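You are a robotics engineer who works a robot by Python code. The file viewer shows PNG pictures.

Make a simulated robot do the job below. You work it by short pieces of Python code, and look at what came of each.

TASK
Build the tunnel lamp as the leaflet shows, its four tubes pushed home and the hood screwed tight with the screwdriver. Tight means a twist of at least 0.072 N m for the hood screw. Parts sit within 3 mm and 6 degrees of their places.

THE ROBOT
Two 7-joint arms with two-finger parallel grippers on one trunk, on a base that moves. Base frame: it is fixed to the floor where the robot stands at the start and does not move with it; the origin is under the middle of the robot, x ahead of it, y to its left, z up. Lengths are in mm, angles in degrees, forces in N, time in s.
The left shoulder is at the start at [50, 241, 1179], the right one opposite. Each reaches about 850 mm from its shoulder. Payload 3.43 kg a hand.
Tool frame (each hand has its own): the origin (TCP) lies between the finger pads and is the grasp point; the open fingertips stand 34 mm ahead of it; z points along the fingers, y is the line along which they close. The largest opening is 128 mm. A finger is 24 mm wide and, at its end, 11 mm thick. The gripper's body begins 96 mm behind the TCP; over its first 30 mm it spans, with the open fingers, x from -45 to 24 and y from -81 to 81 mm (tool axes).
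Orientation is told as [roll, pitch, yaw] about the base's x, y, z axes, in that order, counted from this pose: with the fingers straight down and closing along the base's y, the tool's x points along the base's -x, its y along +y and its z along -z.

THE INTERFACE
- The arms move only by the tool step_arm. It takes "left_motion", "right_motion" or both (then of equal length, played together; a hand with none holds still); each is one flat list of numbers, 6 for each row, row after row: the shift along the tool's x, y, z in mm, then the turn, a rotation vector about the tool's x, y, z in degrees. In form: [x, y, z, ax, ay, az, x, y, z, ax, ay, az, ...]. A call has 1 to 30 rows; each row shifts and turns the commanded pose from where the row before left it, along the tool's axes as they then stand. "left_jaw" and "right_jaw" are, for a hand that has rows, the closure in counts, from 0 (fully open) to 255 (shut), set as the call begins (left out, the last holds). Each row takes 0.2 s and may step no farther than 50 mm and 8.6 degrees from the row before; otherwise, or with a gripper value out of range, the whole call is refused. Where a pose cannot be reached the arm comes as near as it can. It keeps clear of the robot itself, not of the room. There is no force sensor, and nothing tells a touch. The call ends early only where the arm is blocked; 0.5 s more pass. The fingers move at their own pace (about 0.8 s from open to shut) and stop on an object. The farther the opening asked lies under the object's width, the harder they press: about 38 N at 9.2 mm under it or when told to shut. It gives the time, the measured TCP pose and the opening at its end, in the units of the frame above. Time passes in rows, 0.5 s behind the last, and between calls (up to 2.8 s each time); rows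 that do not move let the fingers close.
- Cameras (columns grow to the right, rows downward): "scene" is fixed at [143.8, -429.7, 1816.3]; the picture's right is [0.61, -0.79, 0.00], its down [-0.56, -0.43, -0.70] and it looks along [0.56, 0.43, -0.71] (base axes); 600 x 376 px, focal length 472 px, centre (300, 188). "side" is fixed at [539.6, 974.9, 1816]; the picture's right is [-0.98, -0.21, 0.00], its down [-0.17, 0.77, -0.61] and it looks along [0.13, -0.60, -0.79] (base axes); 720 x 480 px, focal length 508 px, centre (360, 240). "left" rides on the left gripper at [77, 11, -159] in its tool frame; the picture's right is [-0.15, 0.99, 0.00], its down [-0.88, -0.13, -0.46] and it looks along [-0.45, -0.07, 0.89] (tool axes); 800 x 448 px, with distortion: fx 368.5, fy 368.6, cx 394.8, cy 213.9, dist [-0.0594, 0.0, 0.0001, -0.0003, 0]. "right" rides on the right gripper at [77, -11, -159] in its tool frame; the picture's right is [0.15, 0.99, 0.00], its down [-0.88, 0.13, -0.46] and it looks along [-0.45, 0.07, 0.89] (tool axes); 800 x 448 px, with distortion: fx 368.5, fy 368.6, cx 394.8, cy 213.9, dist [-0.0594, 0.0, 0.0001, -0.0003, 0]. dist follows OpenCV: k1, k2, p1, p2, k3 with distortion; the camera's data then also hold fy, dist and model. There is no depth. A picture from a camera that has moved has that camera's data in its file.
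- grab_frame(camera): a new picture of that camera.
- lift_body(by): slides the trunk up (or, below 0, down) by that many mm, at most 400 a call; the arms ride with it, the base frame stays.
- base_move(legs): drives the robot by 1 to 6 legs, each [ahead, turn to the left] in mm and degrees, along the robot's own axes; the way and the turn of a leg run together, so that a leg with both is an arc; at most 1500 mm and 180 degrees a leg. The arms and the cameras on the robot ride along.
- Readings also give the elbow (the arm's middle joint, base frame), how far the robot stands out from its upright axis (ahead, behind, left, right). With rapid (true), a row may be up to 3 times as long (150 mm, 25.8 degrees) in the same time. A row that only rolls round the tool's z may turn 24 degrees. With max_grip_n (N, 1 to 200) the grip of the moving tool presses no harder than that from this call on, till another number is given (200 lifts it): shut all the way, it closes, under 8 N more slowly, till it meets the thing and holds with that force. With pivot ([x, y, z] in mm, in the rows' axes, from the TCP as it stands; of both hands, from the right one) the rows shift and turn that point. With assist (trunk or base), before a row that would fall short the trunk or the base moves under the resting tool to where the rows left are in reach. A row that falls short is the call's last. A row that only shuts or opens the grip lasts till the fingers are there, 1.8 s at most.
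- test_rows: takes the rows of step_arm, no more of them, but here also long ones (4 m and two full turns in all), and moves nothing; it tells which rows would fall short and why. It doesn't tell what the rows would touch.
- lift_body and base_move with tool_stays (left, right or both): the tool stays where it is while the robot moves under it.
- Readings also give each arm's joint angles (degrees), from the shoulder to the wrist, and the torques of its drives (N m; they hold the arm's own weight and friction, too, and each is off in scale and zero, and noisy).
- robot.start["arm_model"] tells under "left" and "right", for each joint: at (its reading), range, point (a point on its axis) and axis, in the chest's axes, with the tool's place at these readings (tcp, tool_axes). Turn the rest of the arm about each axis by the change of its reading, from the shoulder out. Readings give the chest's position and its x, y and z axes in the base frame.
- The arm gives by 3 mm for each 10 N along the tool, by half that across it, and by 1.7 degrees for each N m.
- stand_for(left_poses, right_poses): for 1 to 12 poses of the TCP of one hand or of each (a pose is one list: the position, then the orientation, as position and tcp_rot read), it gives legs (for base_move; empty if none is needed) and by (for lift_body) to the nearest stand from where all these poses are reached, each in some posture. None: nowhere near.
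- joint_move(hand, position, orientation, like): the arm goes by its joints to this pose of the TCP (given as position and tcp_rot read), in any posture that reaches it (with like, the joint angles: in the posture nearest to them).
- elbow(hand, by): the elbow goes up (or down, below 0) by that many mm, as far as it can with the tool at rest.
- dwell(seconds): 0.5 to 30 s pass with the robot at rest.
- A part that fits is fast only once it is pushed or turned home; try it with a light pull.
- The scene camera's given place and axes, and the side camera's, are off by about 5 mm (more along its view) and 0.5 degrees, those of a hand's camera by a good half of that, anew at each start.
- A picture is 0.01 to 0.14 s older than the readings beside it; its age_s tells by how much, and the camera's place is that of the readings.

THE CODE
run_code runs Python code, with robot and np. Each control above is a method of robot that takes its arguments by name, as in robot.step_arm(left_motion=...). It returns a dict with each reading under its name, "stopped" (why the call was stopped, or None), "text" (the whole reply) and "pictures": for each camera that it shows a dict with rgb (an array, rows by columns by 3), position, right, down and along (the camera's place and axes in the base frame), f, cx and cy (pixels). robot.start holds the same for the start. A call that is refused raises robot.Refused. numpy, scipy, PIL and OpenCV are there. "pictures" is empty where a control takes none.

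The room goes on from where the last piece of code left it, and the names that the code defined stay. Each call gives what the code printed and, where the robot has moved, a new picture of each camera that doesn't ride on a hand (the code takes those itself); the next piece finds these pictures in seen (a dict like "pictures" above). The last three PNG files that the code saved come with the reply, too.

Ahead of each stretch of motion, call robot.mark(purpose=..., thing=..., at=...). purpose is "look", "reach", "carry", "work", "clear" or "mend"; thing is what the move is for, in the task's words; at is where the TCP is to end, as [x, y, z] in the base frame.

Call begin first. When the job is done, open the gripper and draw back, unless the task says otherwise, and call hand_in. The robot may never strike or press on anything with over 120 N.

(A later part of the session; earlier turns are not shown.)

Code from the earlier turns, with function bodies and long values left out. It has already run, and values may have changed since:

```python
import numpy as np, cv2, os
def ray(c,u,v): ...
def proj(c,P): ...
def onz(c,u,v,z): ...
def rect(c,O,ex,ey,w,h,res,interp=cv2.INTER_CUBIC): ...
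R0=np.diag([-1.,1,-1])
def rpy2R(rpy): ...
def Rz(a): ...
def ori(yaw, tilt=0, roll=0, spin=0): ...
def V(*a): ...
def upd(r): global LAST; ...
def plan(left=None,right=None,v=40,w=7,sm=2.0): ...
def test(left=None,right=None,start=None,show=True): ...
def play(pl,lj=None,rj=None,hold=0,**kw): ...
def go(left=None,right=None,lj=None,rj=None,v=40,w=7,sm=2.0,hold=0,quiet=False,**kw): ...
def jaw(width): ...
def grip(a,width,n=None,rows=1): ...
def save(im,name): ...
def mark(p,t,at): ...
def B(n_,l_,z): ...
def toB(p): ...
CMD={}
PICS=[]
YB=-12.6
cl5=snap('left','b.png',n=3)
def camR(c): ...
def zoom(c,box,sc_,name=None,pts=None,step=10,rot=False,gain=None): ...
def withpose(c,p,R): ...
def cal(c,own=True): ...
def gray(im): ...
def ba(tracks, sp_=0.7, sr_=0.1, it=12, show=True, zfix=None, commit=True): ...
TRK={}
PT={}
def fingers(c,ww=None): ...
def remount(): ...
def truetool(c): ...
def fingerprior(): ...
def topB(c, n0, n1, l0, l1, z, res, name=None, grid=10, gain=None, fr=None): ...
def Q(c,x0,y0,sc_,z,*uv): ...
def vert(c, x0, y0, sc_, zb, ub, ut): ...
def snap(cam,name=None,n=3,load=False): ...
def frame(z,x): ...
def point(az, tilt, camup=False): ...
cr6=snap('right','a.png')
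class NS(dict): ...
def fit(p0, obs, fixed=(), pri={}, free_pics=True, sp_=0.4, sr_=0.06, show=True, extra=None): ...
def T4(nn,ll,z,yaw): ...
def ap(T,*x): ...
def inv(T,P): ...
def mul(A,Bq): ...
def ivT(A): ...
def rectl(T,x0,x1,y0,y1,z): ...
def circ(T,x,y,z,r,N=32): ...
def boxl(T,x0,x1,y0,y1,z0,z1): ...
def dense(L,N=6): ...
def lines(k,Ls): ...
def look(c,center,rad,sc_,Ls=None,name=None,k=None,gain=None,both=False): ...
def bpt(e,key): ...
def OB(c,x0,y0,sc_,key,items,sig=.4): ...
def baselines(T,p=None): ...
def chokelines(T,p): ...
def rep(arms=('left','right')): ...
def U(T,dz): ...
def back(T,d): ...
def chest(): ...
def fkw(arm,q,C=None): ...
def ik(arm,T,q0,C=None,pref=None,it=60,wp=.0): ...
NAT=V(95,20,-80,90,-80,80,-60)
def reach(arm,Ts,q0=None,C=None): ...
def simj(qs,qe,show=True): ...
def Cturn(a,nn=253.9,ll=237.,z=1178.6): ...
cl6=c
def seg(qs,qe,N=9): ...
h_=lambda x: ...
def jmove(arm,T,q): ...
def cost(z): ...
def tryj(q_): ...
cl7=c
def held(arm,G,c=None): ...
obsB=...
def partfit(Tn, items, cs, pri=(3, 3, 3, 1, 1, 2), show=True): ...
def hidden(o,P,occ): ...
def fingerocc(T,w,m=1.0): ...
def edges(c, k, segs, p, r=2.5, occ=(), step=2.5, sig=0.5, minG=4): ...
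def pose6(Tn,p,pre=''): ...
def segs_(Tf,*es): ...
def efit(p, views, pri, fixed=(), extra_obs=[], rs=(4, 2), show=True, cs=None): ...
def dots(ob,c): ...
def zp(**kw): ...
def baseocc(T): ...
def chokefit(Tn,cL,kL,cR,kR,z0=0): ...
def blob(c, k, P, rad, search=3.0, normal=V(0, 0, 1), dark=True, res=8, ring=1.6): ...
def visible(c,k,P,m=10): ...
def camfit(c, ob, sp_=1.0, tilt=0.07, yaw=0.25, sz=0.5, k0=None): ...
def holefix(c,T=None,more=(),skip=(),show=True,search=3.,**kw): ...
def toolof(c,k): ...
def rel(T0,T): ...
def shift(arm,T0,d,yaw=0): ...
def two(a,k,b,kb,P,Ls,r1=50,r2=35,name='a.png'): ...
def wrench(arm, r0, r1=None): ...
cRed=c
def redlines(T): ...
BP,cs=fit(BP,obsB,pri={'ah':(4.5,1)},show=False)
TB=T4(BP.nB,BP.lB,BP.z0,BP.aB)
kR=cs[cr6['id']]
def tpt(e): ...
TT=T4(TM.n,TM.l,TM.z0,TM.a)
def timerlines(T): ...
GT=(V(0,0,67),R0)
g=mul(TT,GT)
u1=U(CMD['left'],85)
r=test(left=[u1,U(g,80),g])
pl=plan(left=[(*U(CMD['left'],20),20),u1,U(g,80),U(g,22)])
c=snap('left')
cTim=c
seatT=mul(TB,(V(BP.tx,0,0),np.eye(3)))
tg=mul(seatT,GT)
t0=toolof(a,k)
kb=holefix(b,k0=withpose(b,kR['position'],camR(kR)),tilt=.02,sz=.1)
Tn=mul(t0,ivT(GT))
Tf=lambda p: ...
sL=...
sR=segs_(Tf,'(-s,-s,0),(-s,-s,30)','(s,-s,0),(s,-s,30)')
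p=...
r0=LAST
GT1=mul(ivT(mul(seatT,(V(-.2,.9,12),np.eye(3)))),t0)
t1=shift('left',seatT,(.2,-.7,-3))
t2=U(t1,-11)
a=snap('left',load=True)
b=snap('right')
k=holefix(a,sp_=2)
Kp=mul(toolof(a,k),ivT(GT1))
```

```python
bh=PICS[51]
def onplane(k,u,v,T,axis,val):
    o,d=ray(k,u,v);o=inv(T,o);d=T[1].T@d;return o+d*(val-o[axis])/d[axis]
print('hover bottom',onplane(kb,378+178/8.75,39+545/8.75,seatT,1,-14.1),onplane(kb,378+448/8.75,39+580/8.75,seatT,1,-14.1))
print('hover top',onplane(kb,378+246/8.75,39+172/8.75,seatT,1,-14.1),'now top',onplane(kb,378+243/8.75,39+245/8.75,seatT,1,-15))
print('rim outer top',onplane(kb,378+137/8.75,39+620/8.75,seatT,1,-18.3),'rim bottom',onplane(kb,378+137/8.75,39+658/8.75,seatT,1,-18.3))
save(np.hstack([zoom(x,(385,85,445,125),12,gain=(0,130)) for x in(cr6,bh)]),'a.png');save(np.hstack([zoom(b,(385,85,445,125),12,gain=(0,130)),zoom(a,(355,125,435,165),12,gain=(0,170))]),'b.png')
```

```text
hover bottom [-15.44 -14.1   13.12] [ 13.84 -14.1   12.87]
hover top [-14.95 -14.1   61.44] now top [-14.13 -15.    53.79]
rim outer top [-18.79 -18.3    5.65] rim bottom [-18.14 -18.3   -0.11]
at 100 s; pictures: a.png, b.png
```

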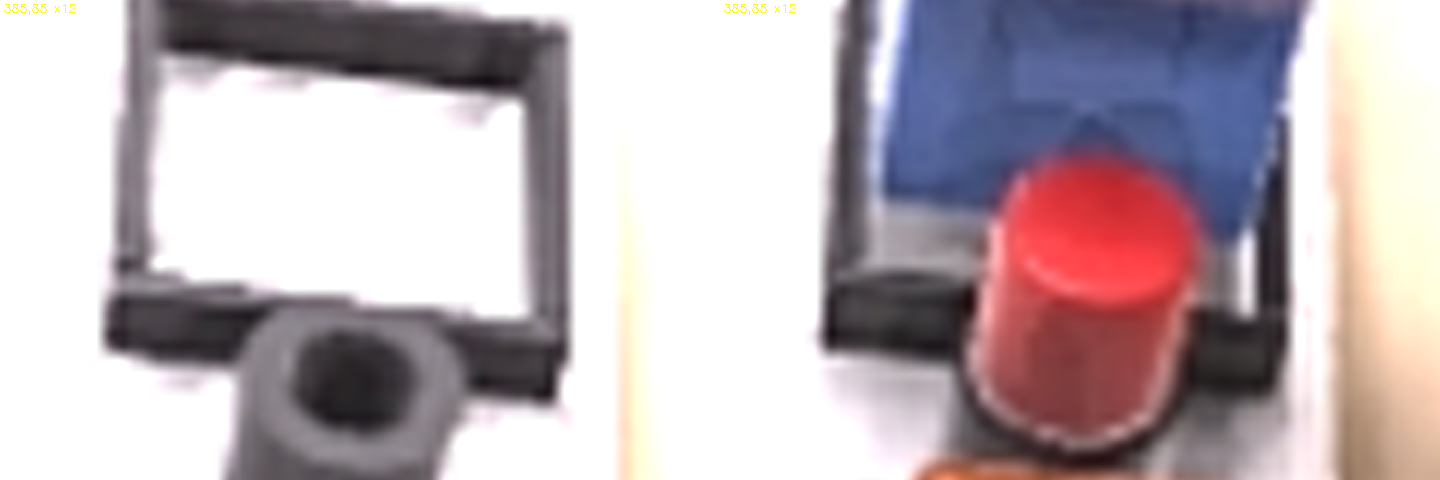

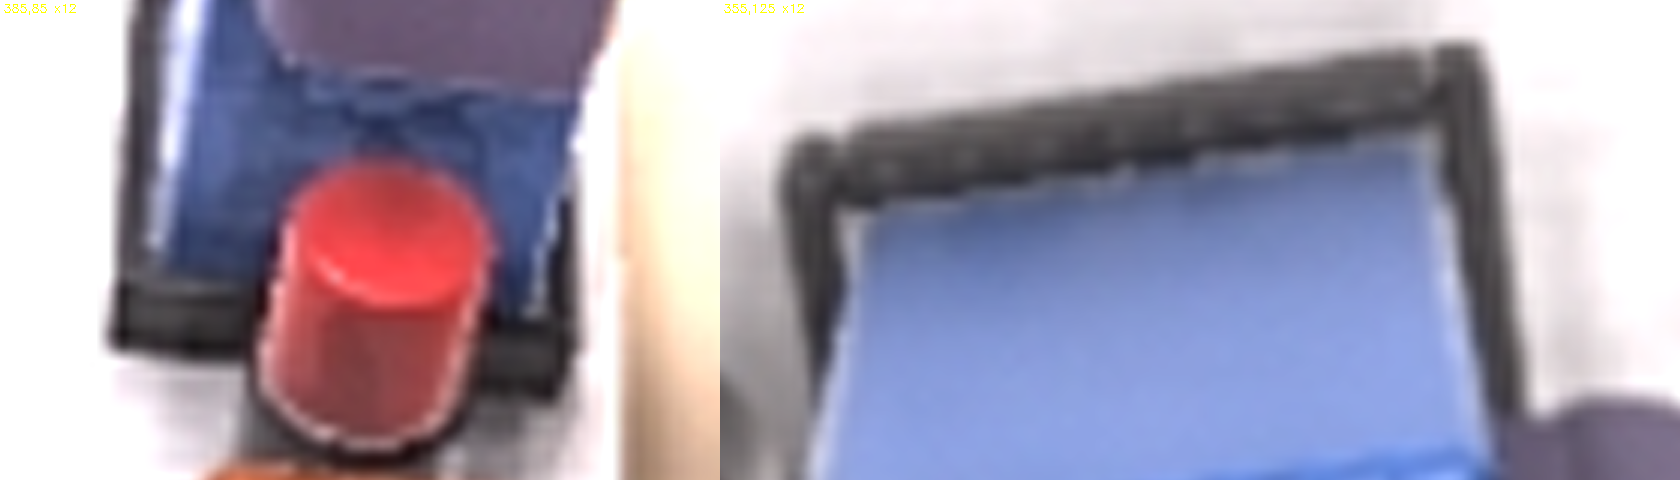

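```python
t1=shift('left',seatT,(-1.3,0,-3))
go(left=[(*t1,2)],sm=1.5,hold=1,lj=255,max_grip_n=38);print(wrench('left',r0))
a=snap('left',load=True);b=snap('right');k=holefix(a,sp_=2);Kp=mul(toolof(a,k),ivT(GT1));print(rel(seatT,Kp))
two(a,k,b,kb,ap(seatT,0,0,30),boxl(seatT,-15,15,-15,15,7,48),45,40)
```

```text
L [820.7 313.2 912.5] w 29.0 err [1.  0.7 6.9] [ 0.2 -0.5 -0. ] q [ 87  13 -90  63  88 -88  42] elb [ 613  526 1162] t 101.1
[ 1.1   1.2  14.3  -0.02 -0.22  0.06]
holefix 54 ['FL', 'FR'] shift [-0.58  0.02  0.39] turn [-0.    0.01  0.12] res [ 0.1 -0.1 -0.1  0.1]
[ 0.73  0.16  3.94  0.37 -0.57  0.07]
at 101 s; pictures: scene, side, a.png
```

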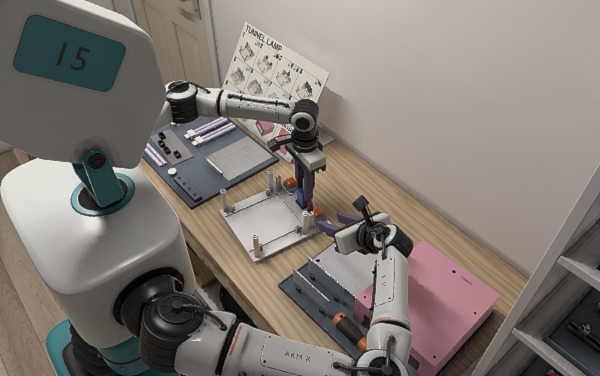

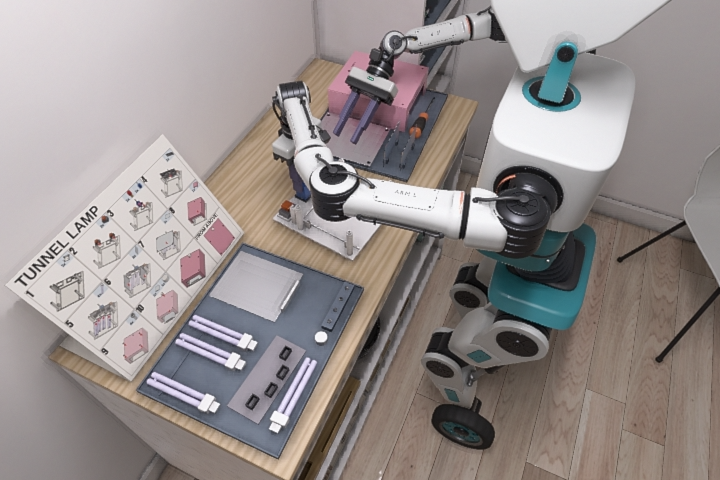

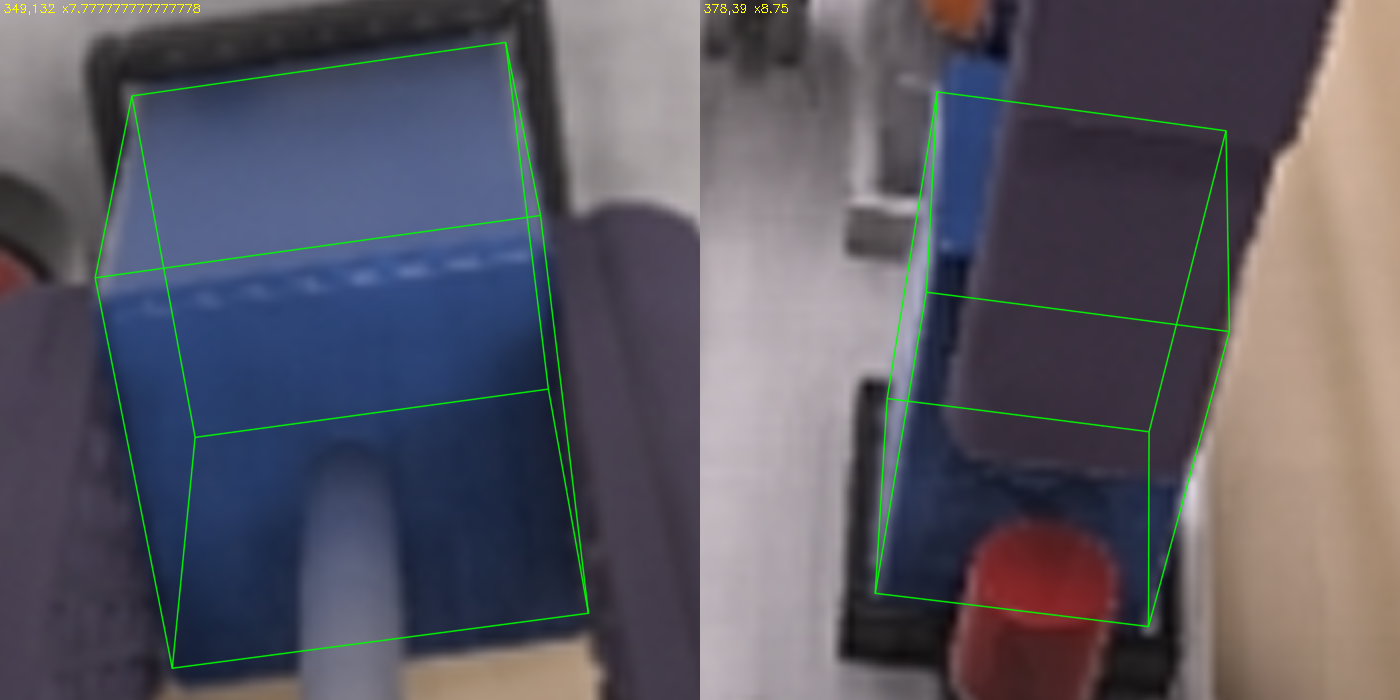

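```python
mark('mend','timer',CMD['left'][0])
t1=shift('left',seatT,(.3,0,10.5))
go(left=[(*t1,5)],sm=1.5,hold=1);print(wrench('left',r0))
a=snap('left');b=snap('right');k=holefix(a,sp_=2);Kp=mul(toolof(a,k),ivT(GT1));print(rel(seatT,Kp))
two(a,k,b,kb,ap(seatT,0,0,30),boxl(Kp,-15,15,-15,15,0,48),45,40)
save(np.hstack([zoom(b,(385,85,445,125),12,gain=(0,130)),zoom(a,(355,125,435,165),12,gain=(0,170))]),'b.png')
save(np.hstack([zoom(x,(345,125,445,255),6) for x in(PICS[50],a)]),'c.png')
```

```text
L [820.7 313.2 912.5] w 29.0 err [ 0.7  0.8 -3.6] [ 0.1 -0.4 -0. ] q [ 87  13 -90  63  88 -88  42] elb [ 609  530 1162] t 102.2
[ 4.1  -1.5  -4.7   0.06 -0.18  0.09]
holefix 56 ['FL', 'FR'] shift [-0.51  0.06  0.37] turn [0.   0.01 0.08] res [ 0.1 -0.  -0.1  0.1]
[ 0.66  0.16  3.92  0.3  -0.48  0.02]
at 102 s; pictures: scene, side, a.png, b.png, c.png
```

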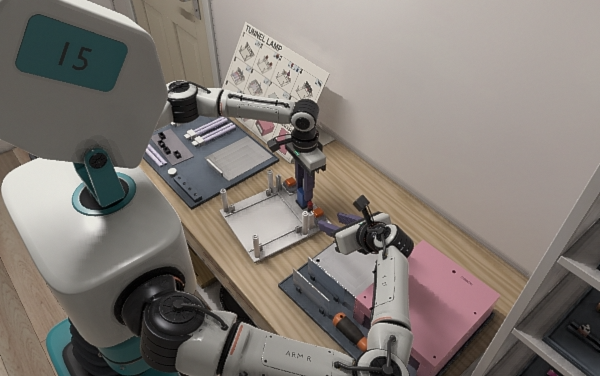

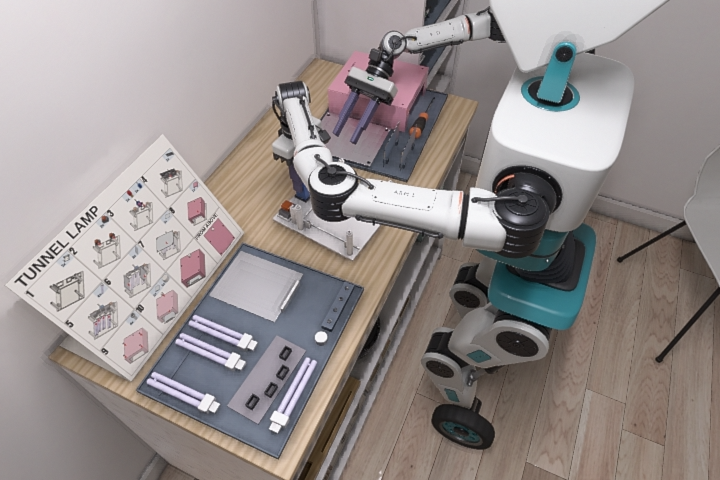

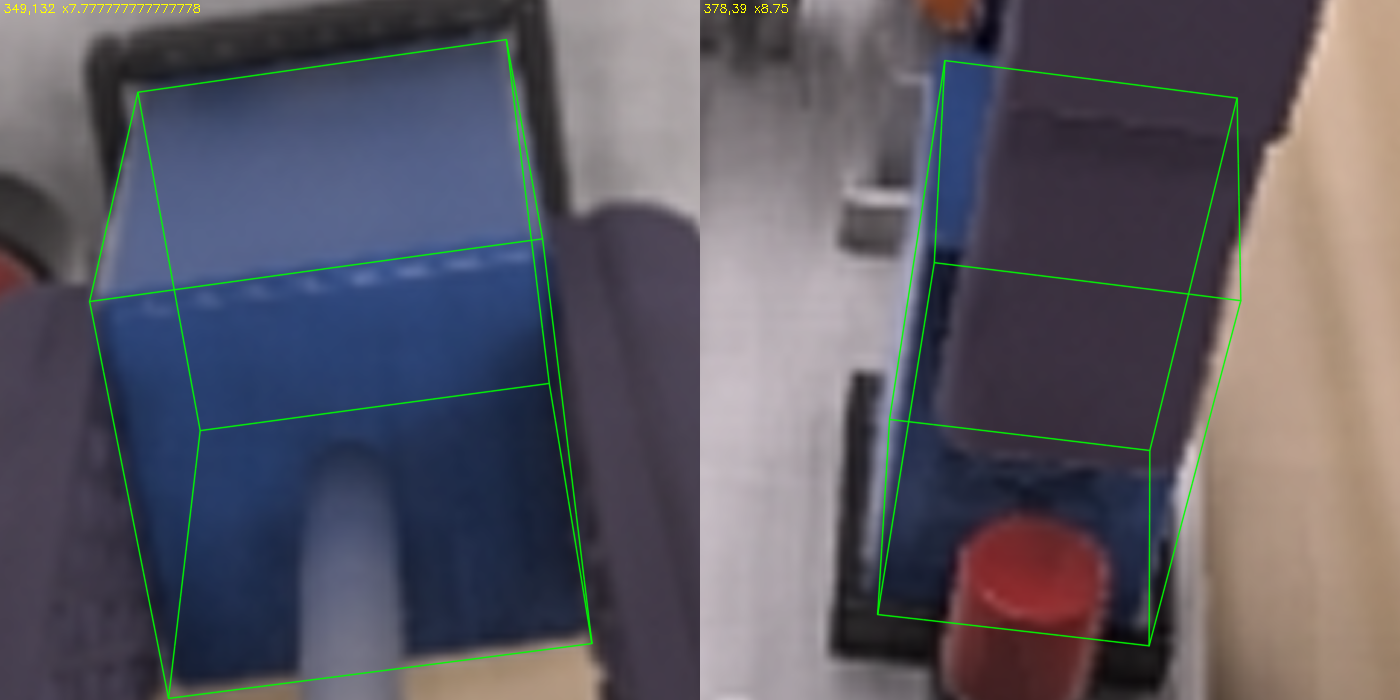

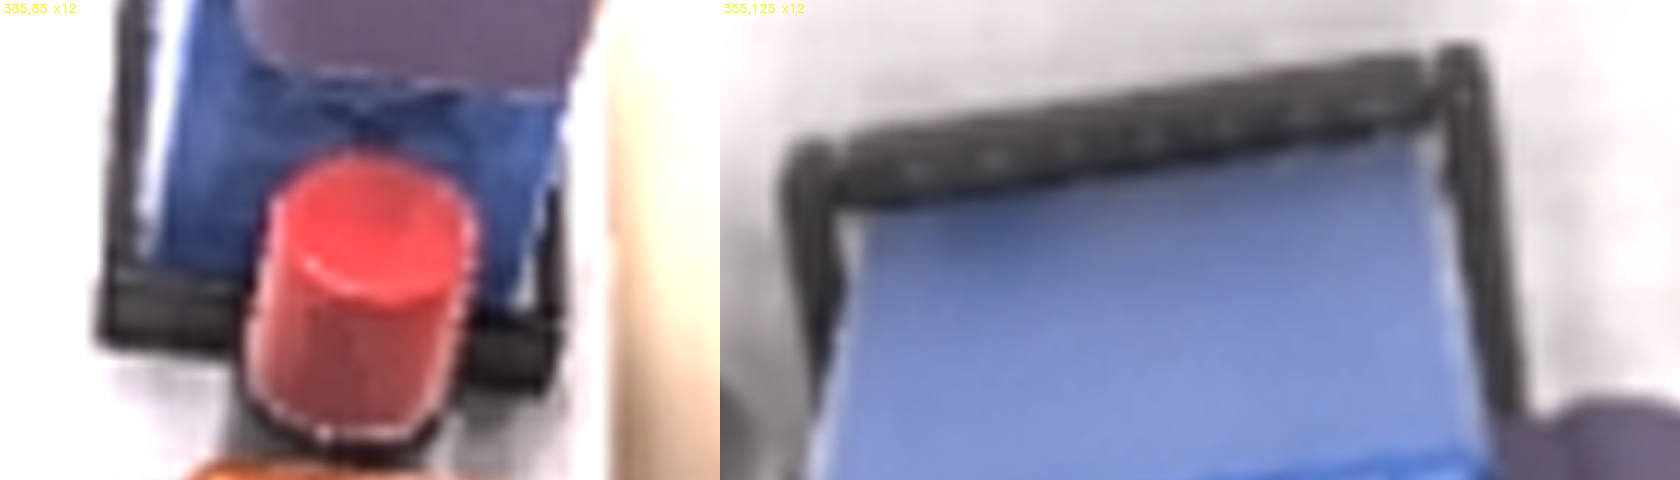

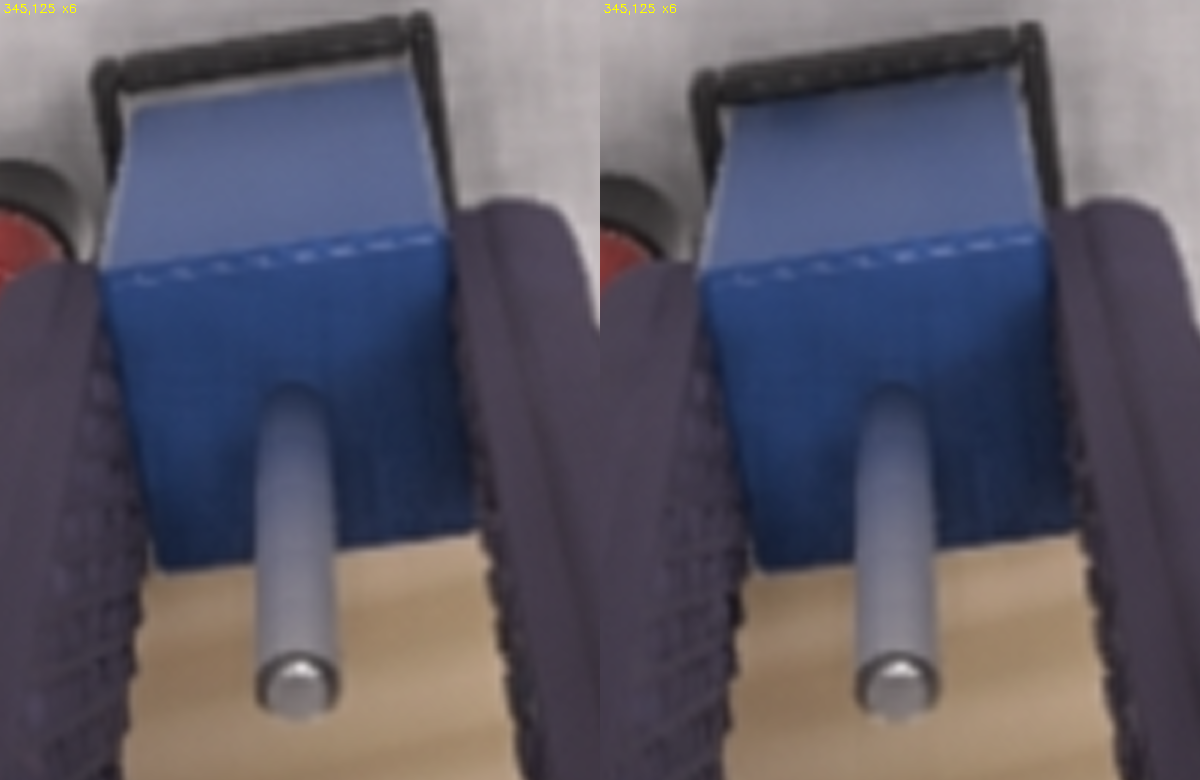

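```python
mark('work','timer',U(CMD['left'],-8)[0])
t1=shift('left',seatT,(0,0,-10));t2=shift('left',seatT,(-.6,0,-19))
go(left=[(*t1,5),(*t2,2.5)],sm=1.5,hold=2);print(wrench('left',r0))
a=snap('left',load=True);b=snap('right');k=holefix(a,sp_=2);Kp=mul(toolof(a,k),ivT(GT1));print(rel(seatT,Kp))
two(a,k,b,kb,ap(seatT,0,0,30),boxl(seatT,-15,15,-15,15,7,48),45,40)
```

```text
L [821.7 312.7 908.4] w 28.9 err [ 2.2  0.2 11.3] [ 0.1 -0.5 -0. ] q [ 86  13 -90  62  87 -88  42] elb [ 612  528 1154] t 104.3
[ 0.6   2.6  21.6  -0.1  -0.21 -0.01]
holefix 58 ['FL', 'FR'] shift [0.02 0.32 0.35] turn [-0.    0.01  0.17] res [ 0.1 -0.1 -0.1  0.1]
[ 0.83  0.12  0.18  0.31 -0.55  0.1 ]
at 104 s; pictures: scene, side, a.png
```

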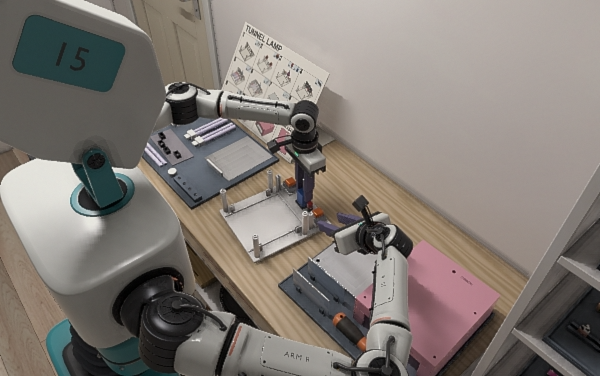

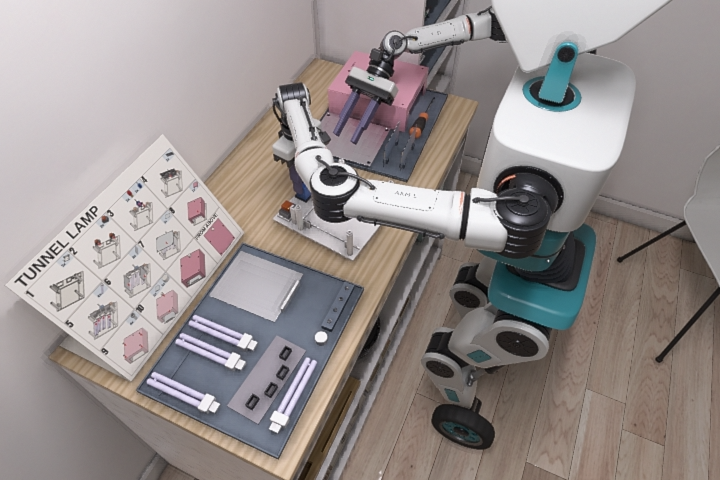

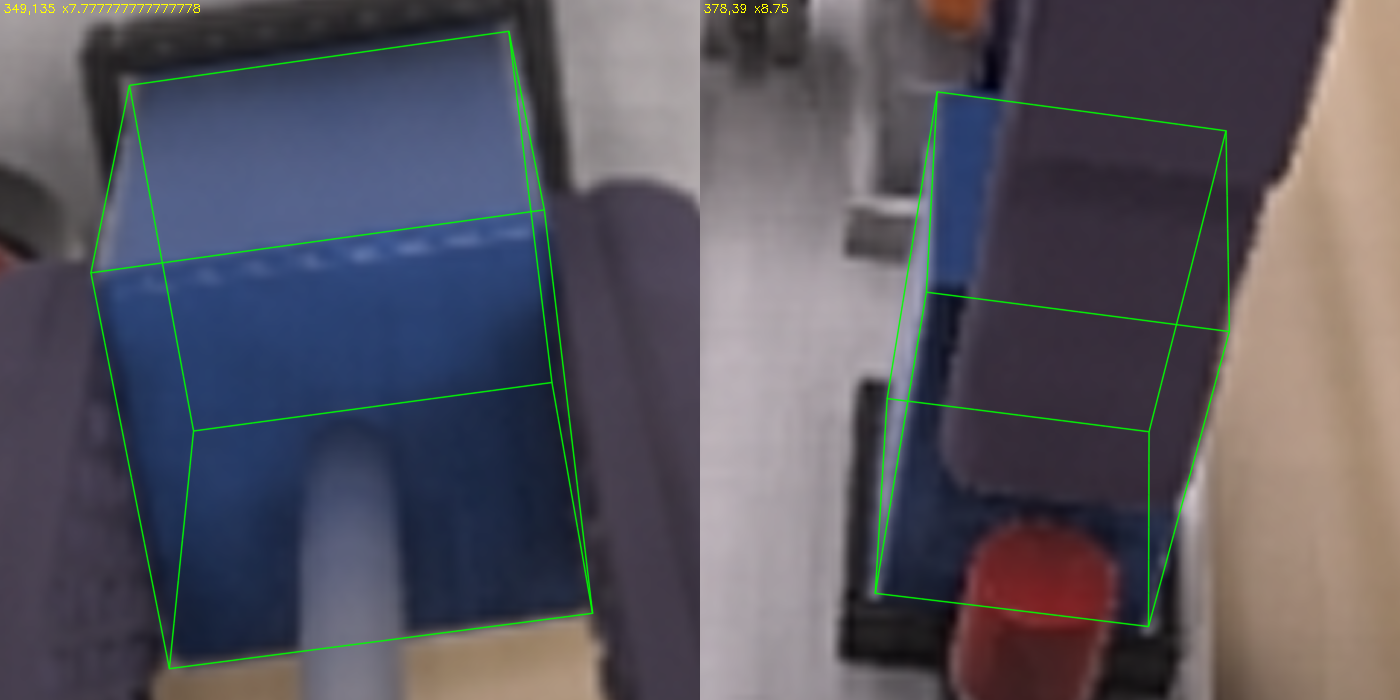

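```python
go(left=[(*shift('left',seatT,(-.5,0,-5.5)),2.5)],sm=1.5,hold=1);print(wrench('left',r0))
a=snap('left',load=True);b=snap('right');k=holefix(a,sp_=2);Kp=mul(toolof(a,k),ivT(GT1));print(rel(seatT,Kp))
def oldshift(c1,c2,box):
    x0,y0,x1,y1=box;r=cv2.matchTemplate(gray(c2['rgb'])[y0-6:y1+6,x0-6:x1+6],gray(c1['rgb'])[y0:y1,x0:x1],cv2.TM_CCOEFF_NORMED);_,m,_,(i,j)=cv2.minMaxLoc(r)
    i=min(max(i,1),11);j=min(max(j,1),11)
    return np.array([i-6+(r[j,i-1]-r[j,i+1])/(2*(r[j,i-1]-2*r[j,i]+r[j,i+1])),j-6+(r[j-1,i]-r[j+1,i])/(2*(r[j-1,i]-2*r[j,i]+r[j+1,i]))]),round(m,2)
print('in-hand shift of shaft tip',oldshift(PICS[50],a,(385,228,405,248)))
```

```text
L [821.7 312.6 908.3] w 28.9 err [ 2.7  0.  16.7] [-0.  -0.3  0.1] q [ 86  13 -90  62  87 -88  42] elb [ 609  527 1159] t 105.4
[-0.1   3.4  30.   -0.03 -0.1   0.01]
holefix 60 ['FL', 'FR'] shift [0.05 0.37 0.12] turn [-0.    0.    0.08] res [ 0.  -0.  -0.   0.1]
[ 0.77 -0.01 -0.12  0.22 -0.44  0.07]
in-hand shift of shaft tip (array([0.01, 0.05], dtype=float32), 0.95)
at 105 s; pictures: scene, side
```

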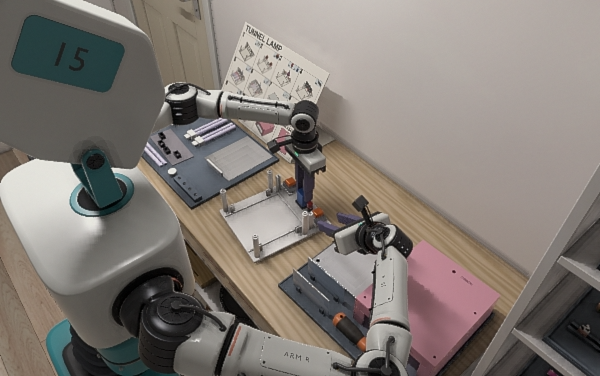

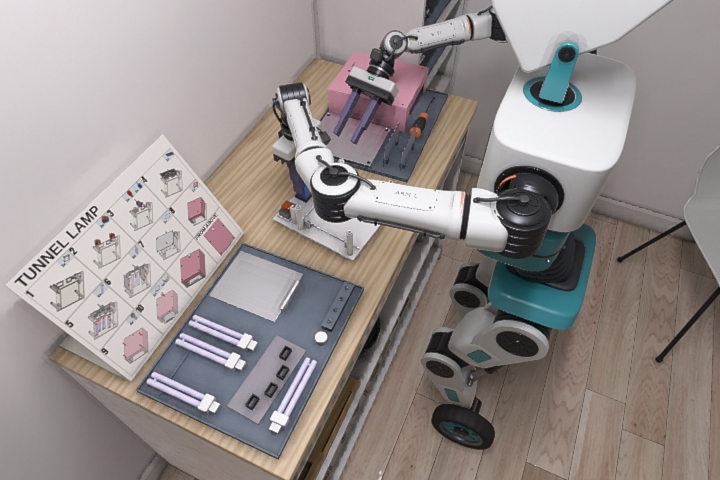

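```python
go(left=[(*shift('left',seatT,(1.5,0,16.5)),8)],sm=1.5)
mark('clear','timer',U(CMD['left'],80)[0])
grip('left',40)
def wallT(nn,ll,z,a):
    Rb=Rz(YB+a);return (B(nn,ll,z),np.array([-Rb[:,2],-Rb[:,1],-Rb[:,0]]).T)
WT=wallT(688.35,773.85,842.3,-3.45)
WP=NS(L=85.65,H=73.1,t=3.2,y1=20.3,z1=59.6,y2=57.4,z2=41.6,a=12.75,b=7.75,d=14)
Rg=rpy2R([0,-45,0]);GW=(V(-9.5,0,56)-Rg[:,2]*34,Rg)     # tool in the wall's frame, camera on the lower side when the wall stands
g=mul(WT,GW);print(toB(g[0]),toB(g[1][:,2]),toB(g[1][:,0]))
seatW=mul(TB,(V(BP.sx-WP.t/2,0,0),np.eye(3)));tg=mul(seatW,GW)
q=reach('left',[U(CMD['left'],80)],V(*LAST['left_joint angles'])) if 0 else None
NAT[:]=V(88,30,-88,90,88,-86,40)
for sg in(1,-1):
    mid=(B(680,600,1020),ori(YB-5,22,0,90*sg))
    print(sg);test(left=[U(CMD['left'],85),mid,back(g,70),g]);q=reach('left',[U(CMD['left'],85),mid,back(g,70),g])
```

```text
L [821.9 312.6 908.3] w 28.9 err [1.4 0.3 0.2] [ 0.1 -0.2 -0. ] q [ 87  13 -91  62  88 -87  42] elb [ 614  528 1161] t 106.5
L [818.8 312.  907.4] w 39.9 err [-1.7 -0.3 -0.7] [ 0.1 -0.2 -0. ] q [ 87  13 -91  63  88 -87  43] elb [ 611  528 1156] t 107.3
[608.45 778.67 875.84] [ 0.71 -0.04 -0.71] [ 0.71 -0.04  0.71]
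1
left hand would fall short: row 3, 4 (row 3: joint 7 at its end (1 is at the shoulder); short by 33.0 mm and 12.0 degrees; another posture of the arm reaches the last pose; with assist the robot looks for a place from which the rows are in reach)
   [820. 312. 993.] [ 94  13 -87  62  92 -95  42] miss 0 elbow [ 611.  526. 1201.]
   [ 680.  600. 1020.] [ 94  84 -82 124  85 -82 -55] miss 0 elbow [ 355.  784. 1185.]
   [559. 782. 925.] [ 103  135 -111  121   92  -42 -171] miss 97 elbow [ 105.  709. 1124.]
   [608. 779. 876.] [  87  118 -115  114   89  -19 -171] miss 66 elbow [ 175.  760. 1177.]
-1
every row is in reach
   [820. 312. 993.] [ 94  13 -87  62  92 -95  42] miss 0 elbow [ 611.  526. 1201.]
   [ 680.  600. 1020.] [ 93  84 -81 124  85 -82 125] miss 0 elbow [ 355.  784. 1185.]
   [559. 782. 925.] [  95  133 -109  121   97  -36  155] miss 0 elbow [ 108.  717. 1156.]
   [608. 779. 876.] [  89  119 -116  114   90  -21  165] miss 0 elbow [ 172.  759. 1172.]
at 107 s; pictures: scene, side
```

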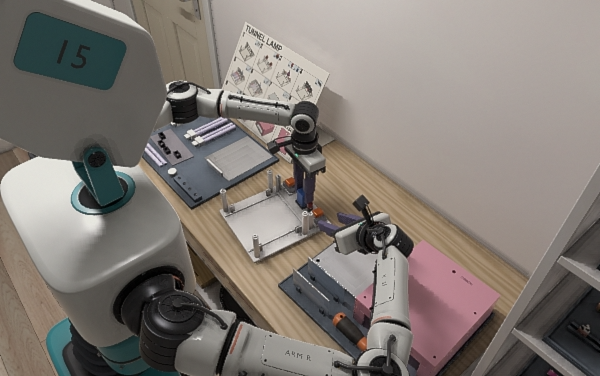

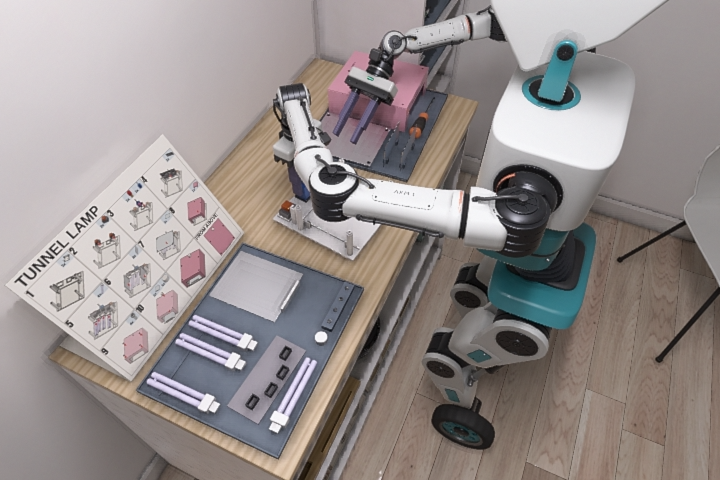

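```python
mid=(B(690,590,1020),ori(YB-5,22,0,-90))
mark('reach','socket wall',g[0])
pl=plan(left=[(*U(CMD['left'],30),25),U(CMD['left'],90),mid,U(back(g,70),25),back(g,45)],w=8)
play({'left':pl['left'][:5]});play({'left':pl['left'][5:]},lj=jaw(76));rep(['left'])
cW=snap('left','b.png')
def walllines(T,p=None,full=True):
    p=p or WP;f=lambda x,y0,y1,z0,z1:np.array([ap(T,x,y,z) for y,z in((y0,z0),(y1,z0),(y1,z1),(y0,z1),(y0,z0))])
    L=[f(0,-p.L,p.L,0,p.H)]
    for y,z in((p.y1,p.z1),(-p.y1,p.z1),(p.y2,p.z2),(-p.y2,p.z2)): L.append(f(-p.d,y-p.a,y+p.a,z-p.b,z+p.b))
    return L
look(cW,ap(WT,0,0,40),(170,75),4.3,walllines(WT)+[ap(truetool(cW),[0,0,34])],'a.png');
```

```text
L [578.  781.9 905. ] w 76.0 err [ 1.3  1.3 -2.7] [-0.  -0.1 -0. ] q [  94  128 -113  118   94  -30  158] elb [ 127  733 1157] t 114.3
at 114 s; pictures: scene, side, b.png, a.png
```

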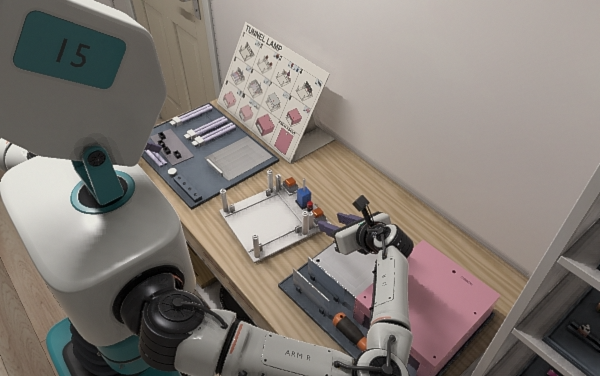

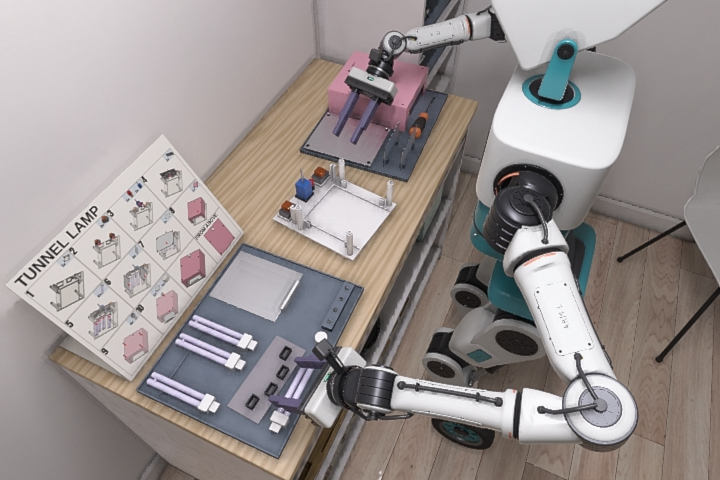

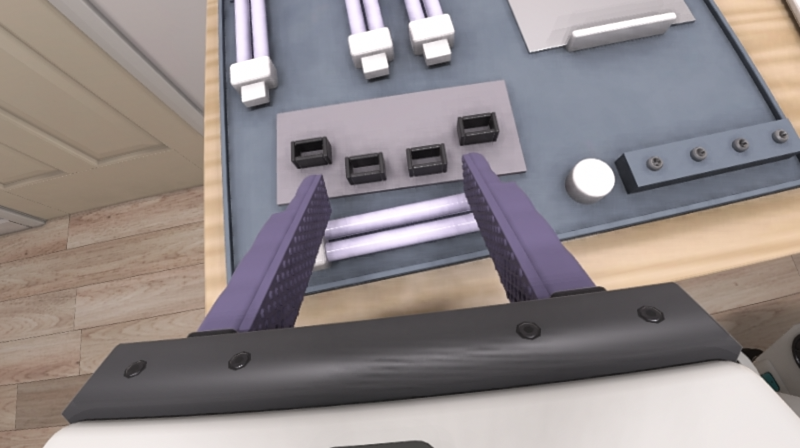

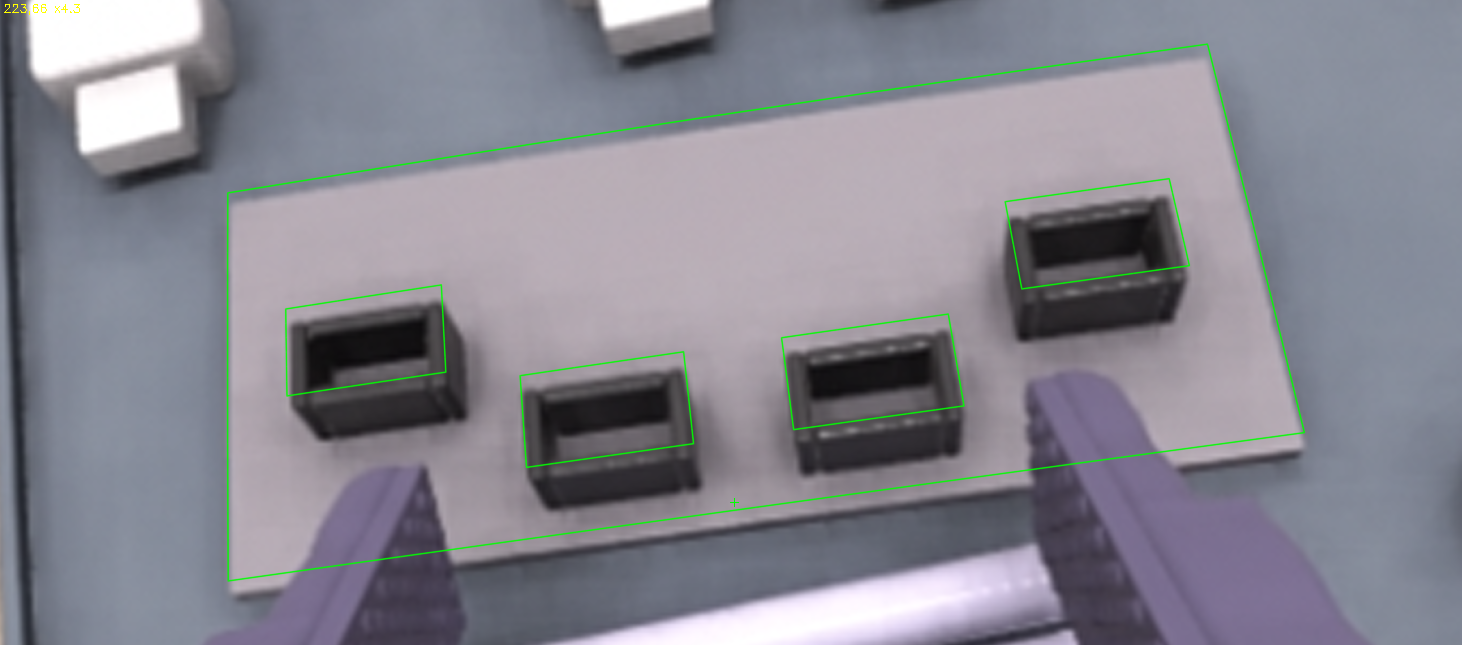

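```python
def refine(c,name,normal=V(0,0,1),ref=None,hs=7,sr=5,res=3,sig=.3,thr=.75):
    # finds a known flat feature in picture c by matching a level patch from a picture that has it
    P=PT[name];best=None
    for o in TRK[name]:
        rc=PICS[o[0]]
        if rc['cam'] in('scene','side') or rc is c or (ref is not None and rc is not ref): continue
        d=np.linalg.norm(cal(rc)['position']-P)
        if best is None or d<best[0]: best=(d,rc,o)
    _,rc,o=best;kr=cal(rc);k=cal(c)
    if not visible(c,k,P,12): return None
    P0=onz(kr,o[1],o[2],P[2]);e1,e2=V(1,0,0),V(0,1,0)
    T=rect(kr,P0-(e1+e2)*hs,e1,e2,2*hs,2*hs,res);S=rect(k,P0-(e1+e2)*(hs+sr),e1,e2,2*(hs+sr),2*(hs+sr),res)
    r=cv2.matchTemplate(gray(S),gray(T),cv2.TM_CCOEFF_NORMED);_,m,_,(i,j)=cv2.minMaxLoc(r)
    if m<thr or min(i,j)<1 or max(i,j)>r.shape[0]-2: return None
    dx=i+(r[j,i-1]-r[j,i+1])/(2*(r[j,i-1]-2*r[j,i]+r[j,i+1]));dy=j+(r[j-1,i]-r[j+1,i])/(2*(r[j-1,i]-2*r[j,i]+r[j+1,i]))
    uv=proj(k,P0+e1*(dx/res-sr)+e2*(dy/res-sr))[0];t=TRK[name];t[:]=[x for x in t if x[0]!=c['id']];t.append((c['id'],*uv,sig));return round(m,2)
names=['wall_a','wall_b','wall_c','wall_d','sl_a','sl_b','sl_c','sl_d','scr1','scr2','scr3','scr4']
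for c in (cW,cRed,cTim,cl6,cl7,PICS[30],PICS[19]):
    print(c['id'],c['cam'],{k:m for k in names for m in [refine(c,k,hs=5 if k[:3]=='scr' else 7)] if m})
ba(TRK,show=2)
print({k:toB(PT[k]) for k in names})
zoom(cW,(220,0,560,220),4.3,'a.png',pts=[proj(cal(cW),PT[k]) for k in names]);
```

```text
62 left {'wall_a': 0.9, 'wall_c': 0.98, 'wall_d': 0.96, 'sl_a': 0.91, 'sl_b': 0.96}
36 left {'wall_b': 0.96, 'wall_c': 0.96, 'wall_d': 0.99, 'sl_b': 0.96}
48 left {'wall_a': 0.92, 'wall_c': 0.97, 'wall_d': 0.97, 'sl_a': 0.95, 'sl_b': 0.92}
21 left {'wall_a': 0.87, 'wall_b': 0.88, 'wall_c': 0.98, 'wall_d': 0.96, 'sl_a': 0.98, 'sl_b': 0.98, 'sl_d': 0.96, 'scr2': 0.81, 'scr3': 0.79, 'scr4': 0.81}
23 left {'sl_a': 0.99, 'sl_c': 0.99, 'sl_d': 0.97}
30 left {'sl_c': 0.97, 'scr3': 0.82, 'scr4': 0.9}
19 left {'wall_a': 0.88, 'wall_c': 0.91, 'wall_d': 0.95, 'scr1': 0.82, 'scr2': 0.92, 'scr3': 0.91, 'scr4': 0.91}
left [-0.39 -1.42  0.59 -0.14  0.31 -0.03] +- [0.18 0.38 0.57 0.06 0.04 0.04]
right [ 2.08 -0.18  0.9   0.31 -0.05 -0.19] +- [0.26 0.41 0.63 0.07 0.06 0.05]
scene [-1.97 -1.19 -5.39  0.17 -0.22 -0.38] +- [3.18 3.32 3.69 0.15 0.14 0.13]
side [ 2.23 -3.16  0.78 -0.01 -0.   -0.05] +- [2.98 2.81 2.02 0.13 0.14 0.11]
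finger [11.5   0.79 34.06]
  0 left [ 0.1  -0.11  0.22  0.   -0.   -0.05] n 38 med px 0.08
  1 right [ 0.12 -0.01  0.03 -0.03  0.01  0.02] n 58 med px 0.04
  2 left [ 0.16  0.33  0.04 -0.06  0.04 -0.01] n 17 med px 0.25
  3 right [-0.24  0.17 -0.33 -0.    0.04  0.01] n 52 med px 0.12
  4 left [ 0.24 -0.15  0.31  0.   -0.01 -0.02] n 62 med px 0.01
  5 right [ 0.02  0.1  -0.04  0.01 -0.02 -0.  ] n 36 med px 0.05
  6 left [-0.44 -0.16 -0.34  0.01 -0.    0.02] n 88 med px 0.01
  7 left [-0.36 -0.05 -0.2  -0.01 -0.07  0.01] n 65 med px 0.03
  8 left [ 0.02 -0.34 -0.01  0.05  0.02 -0.01] n 13 med px 0.32
  9 left [ 0.65 -0.28  0.07  0.02  0.03  0.05] n 18 med px 0.22
  10 scene [-0. -0. -0.  0. -0. -0.] n 18 med px 0.23
  11 side [ 0. -0.  0. -0. -0. -0.] n 26 med px 0.32
  12 left [-0.19  0.15 -0.2  -0.04  0.01 -0.01] n 59 med px 0.07
  13 right [ 0.08 -0.    0.05  0.01 -0.02  0.03] n 64 med px 0.06
  14 right [ 0.17  0.06  0.09 -0.01  0.   -0.01] n 25 med px 0.04
  15 right [ 0.03 -0.13 -0.04  0.01  0.01 -0.01] n 1 med px 0.11
  16 right [-0.05 -0.15  0.13  0.02 -0.02 -0.02] n 8 med px 0.04
  19 left [ 0.08 -0.26 -0.03  0.04 -0.   -0.03] n 7 med px 0.07
  21 left [-0.09  0.52 -0.46 -0.05  0.01 -0.03] n 11 med px 0.12
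  23 left [-0.1   0.07 -0.38 -0.01  0.04 -0.  ] n 49 med px 0.05
  30 left [ 0.23 -0.4   0.5   0.05 -0.03 -0.02] n 3 med px 0.09
  36 left [ 0.07  0.06  0.28 -0.01 -0.   -0.  ] n 4 med px 0.11
  48 left [-0.01 -0.04  0.04  0.03  0.01 -0.  ] n 5 med px 0.13
  62 left [ 0.35 -0.45 -0.21  0.05  0.04 -0.  ] n 5 med px 0.08
bad [('sl_d', 5, np.float64(2.7))] auto bad 2
{'wall_a': array([609.27, 692.21, 841.89]), 'wall_b': array([619.31, 863.14, 841.92]), 'wall_c': array([682.32, 688.48, 841.92]), 'wall_d': array([692.54, 859.13, 841.94]), 'sl_a': array([707.43, 527.24, 840.21]), 'sl_b': array([703.57, 662.7 , 840.18]), 'sl_c': array([874.39, 531.71, 840.25]), 'sl_d': array([871.41, 666.65, 840.22]), 'scr1': array([595.47, 527.21, 854.65]), 'scr2': array([594.76, 557.09, 854.65]), 'scr3': array([593.99, 586.91, 854.66]), 'scr4': array([593.38, 617.01, 854.65])}
at 114 s; pictures: a.png
```

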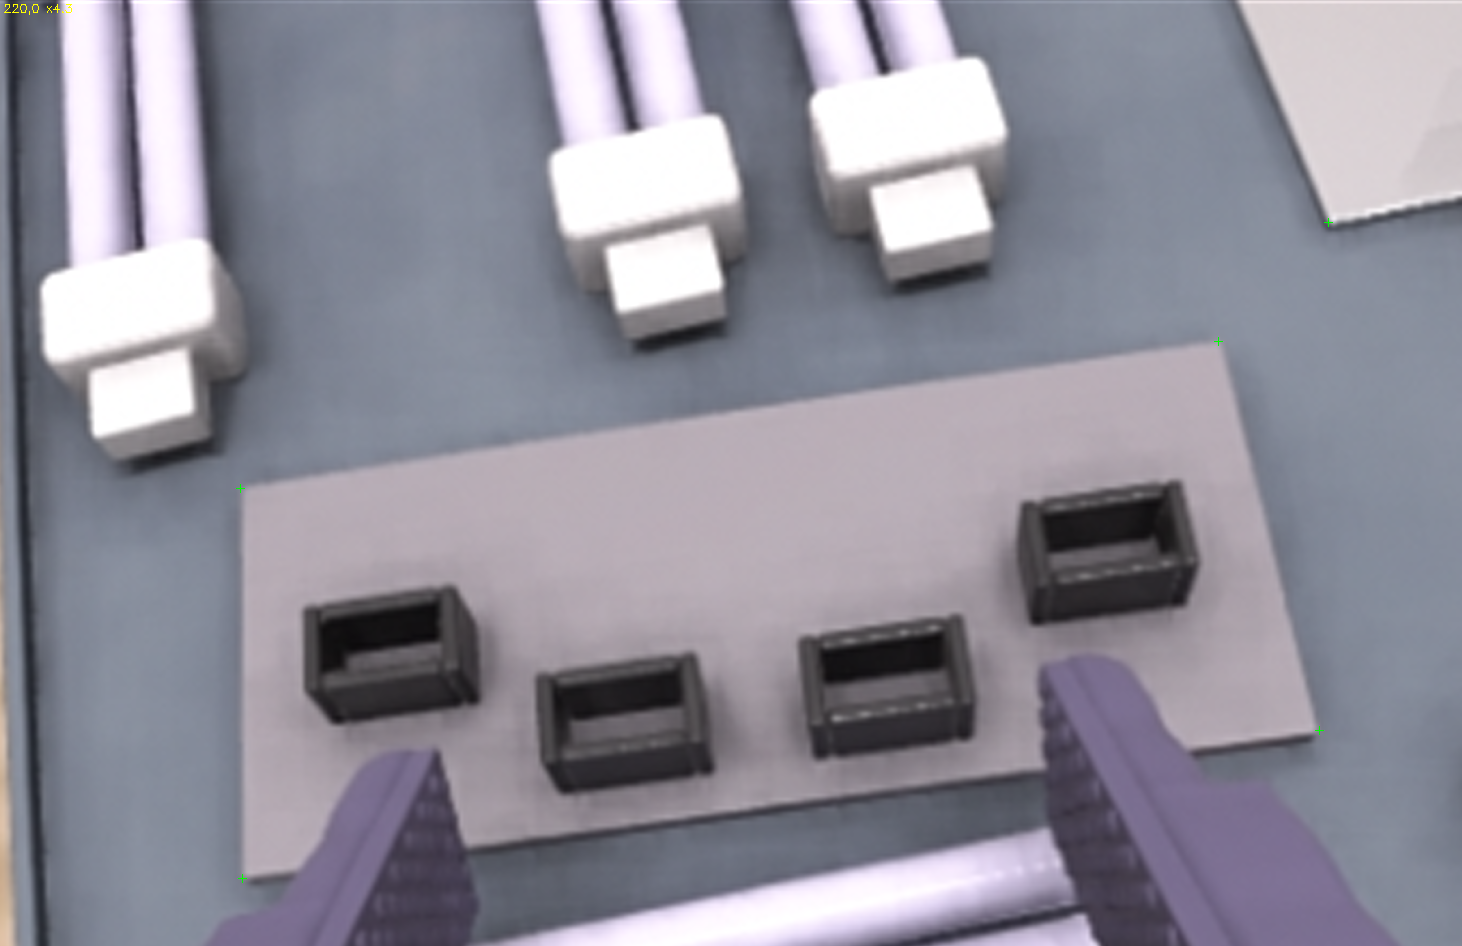

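```python
def wpt(e):
    code=compile(e,'x','eval');return lambda p:ap(wallT(p.n,p.l,p.z,p.yaw),eval(code,{},p))
def OW(c,x0,y0,s_,items,sig=.4): return [(c,wpt(e),x0+u/s_,y0+v/s_,sig) for e,u,v in items]
ob=[]
for y,z,pp_ in(('-y2','z2',[(304,609),(456,586),(307,693),(461,672),(332,723),(482,700)]),('-y1','z1',[(537,675),(696,653),(542,762),(705,740),(562,794),(714,772)]),('y1','z1',[(798,638),(961,615),(810,724),(975,702),(816,758),(973,738)]),('y2','z2',[(1020,502),(1182,481),(1034,586),(1198,564),(1033,624),(1186,603)])):
    ob+=OW(cW,220,0,4.3,[(e,*uv) for e,uv in zip([f'-d,{y}-a,{z}-b',f'-d,{y}+a,{z}-b',f'-d,{y}-a,{z}+b',f'-d,{y}+a,{z}+b',f'0,{y}-a,{z}+b',f'0,{y}+a,{z}+b'],pp_)])
for y,z,pp_ in(('y1','z1',[(408,415),(543,424),(387,495),(516,507),(375,395),(352,472)]),('-y1','z1',[(632,430),(760,441),(607,514),(730,523),(593,412),(564,488)]),('-y2','z2',[(790,541),(903,553),(760,621),(869,630),(741,524),(711,594)])):
    ob+=OW(cl5,490,20,4,[(e,*uv) for e,uv in zip([f'-d,{y}+a,{z}+b',f'-d,{y}-a,{z}+b',f'-d,{y}+a,{z}-b',f'-d,{y}-a,{z}-b',f'0,{y}+a,{z}+b',f'0,{y}+a,{z}-b'],pp_)],.5)
for k_,e in(('wall_a','0,L,H'),('wall_b','0,-L,H'),('wall_c','0,L,0'),('wall_d','0,-L,0')):
    ob+=[(PICS[o[0]],wpt(e),o[1],o[2],o[3]) for o in TRK[k_] if PICS[o[0]]['cam']=='left']
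ob+=OW(cW,220,0,4.3,[('t,-L,H',251,884),('t,L,H',1313,740)],.6)
WP.update(n=687.4,l=773.8,z=841.9,yaw=-3.4);WP,cs2=fit(WP,ob,sp_=.25,sr_=.04)
WT=wallT(WP.n,WP.l,WP.z,WP.yaw)
BP,cs=fit(BP,obsB,pri={'ah':(4.5,1)},show=False);print({k:round(float(BP[k]),2) for k in('nB','lB','aB','z0','ph','px','py','tx','sx','sh','sw','se')})
TB=T4(BP.nB,BP.lB,BP.z0,BP.aB)
print('tool in wall frame',rel(mul(WT,GW),truetool(cW)))
```

```text
L 85.49(0.11), H 73.16(0.14), t 3.65(0.63), y1 20.43(0.07), z1 59.25(0.16), y2 57.32(0.12), z2 41.35(0.16), a 12.32(0.05), b 7.31(0.06), d 12.74(0.19), n 687.33(0.19), l 773.64(0.15), z 842.18(0.33), yaw -3.37(0.04)
  pic 62 n 29 med 0.31 big []
  pic 9 n 22 med 0.70 big [(12, 1.5), (14, 1.4), (18, 1.4), (19, 1.2)]
  pic 2 n 4 med 0.17 big []
  pic 48 n 3 med 0.20 big []
  pic 21 n 4 med 0.27 big []
  pic 19 n 3 med 0.60 big []
  pic 36 n 3 med 0.12 big []
  pic 8 n 2 med 0.10 big []
{'nB': 693.34, 'lB': 329.88, 'aB': -7.43, 'z0': 841.15, 'ph': 81.75, 'px': 72.36, 'py': 92.11, 'tx': 128.52, 'sx': 94.44, 'sh': 57.0, 'sw': 2.6, 'se': 86.85}
tool in wall frame [ -0.93  -1.   -42.05  -0.19   0.14   0.06]
at 114 s; pictures: none, as the robot has not moved
```

```python
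def servo(arm,Tnow,Tdes):
    p,R=CMD[arm];return (p+Tdes[0]-Tnow[0],Tdes[1]@Tnow[1].T@R)
GW=(V(-10,0,55.3)-Rg[:,2]*34,Rg);g=mul(WT,GW)
tW=toolof(cW,cs2[cW['id']]);t1=servo('left',tW,g)
go(left=[(*back(t1,15),14),(*t1,7)],lj=jaw(73),hold=1)
c0=snap('left');print(rel(g,truetool(c0)))
look(c0,ap(WT,0,0,40),(170,85),4.3,walllines(WT),'a.png');
```

```text
L [607.6 779.4 877.1] w 72.7 err [-0.1  1.8 -1.9] [-0.  -0.2 -0.2] q [  94  120 -119  114   89  -24  165] elb [ 165  752 1159] t 116.0
[ 0.68 -0.95 -0.95 -0.07  0.08  0.12]
at 116 s; pictures: scene, side, a.png
```

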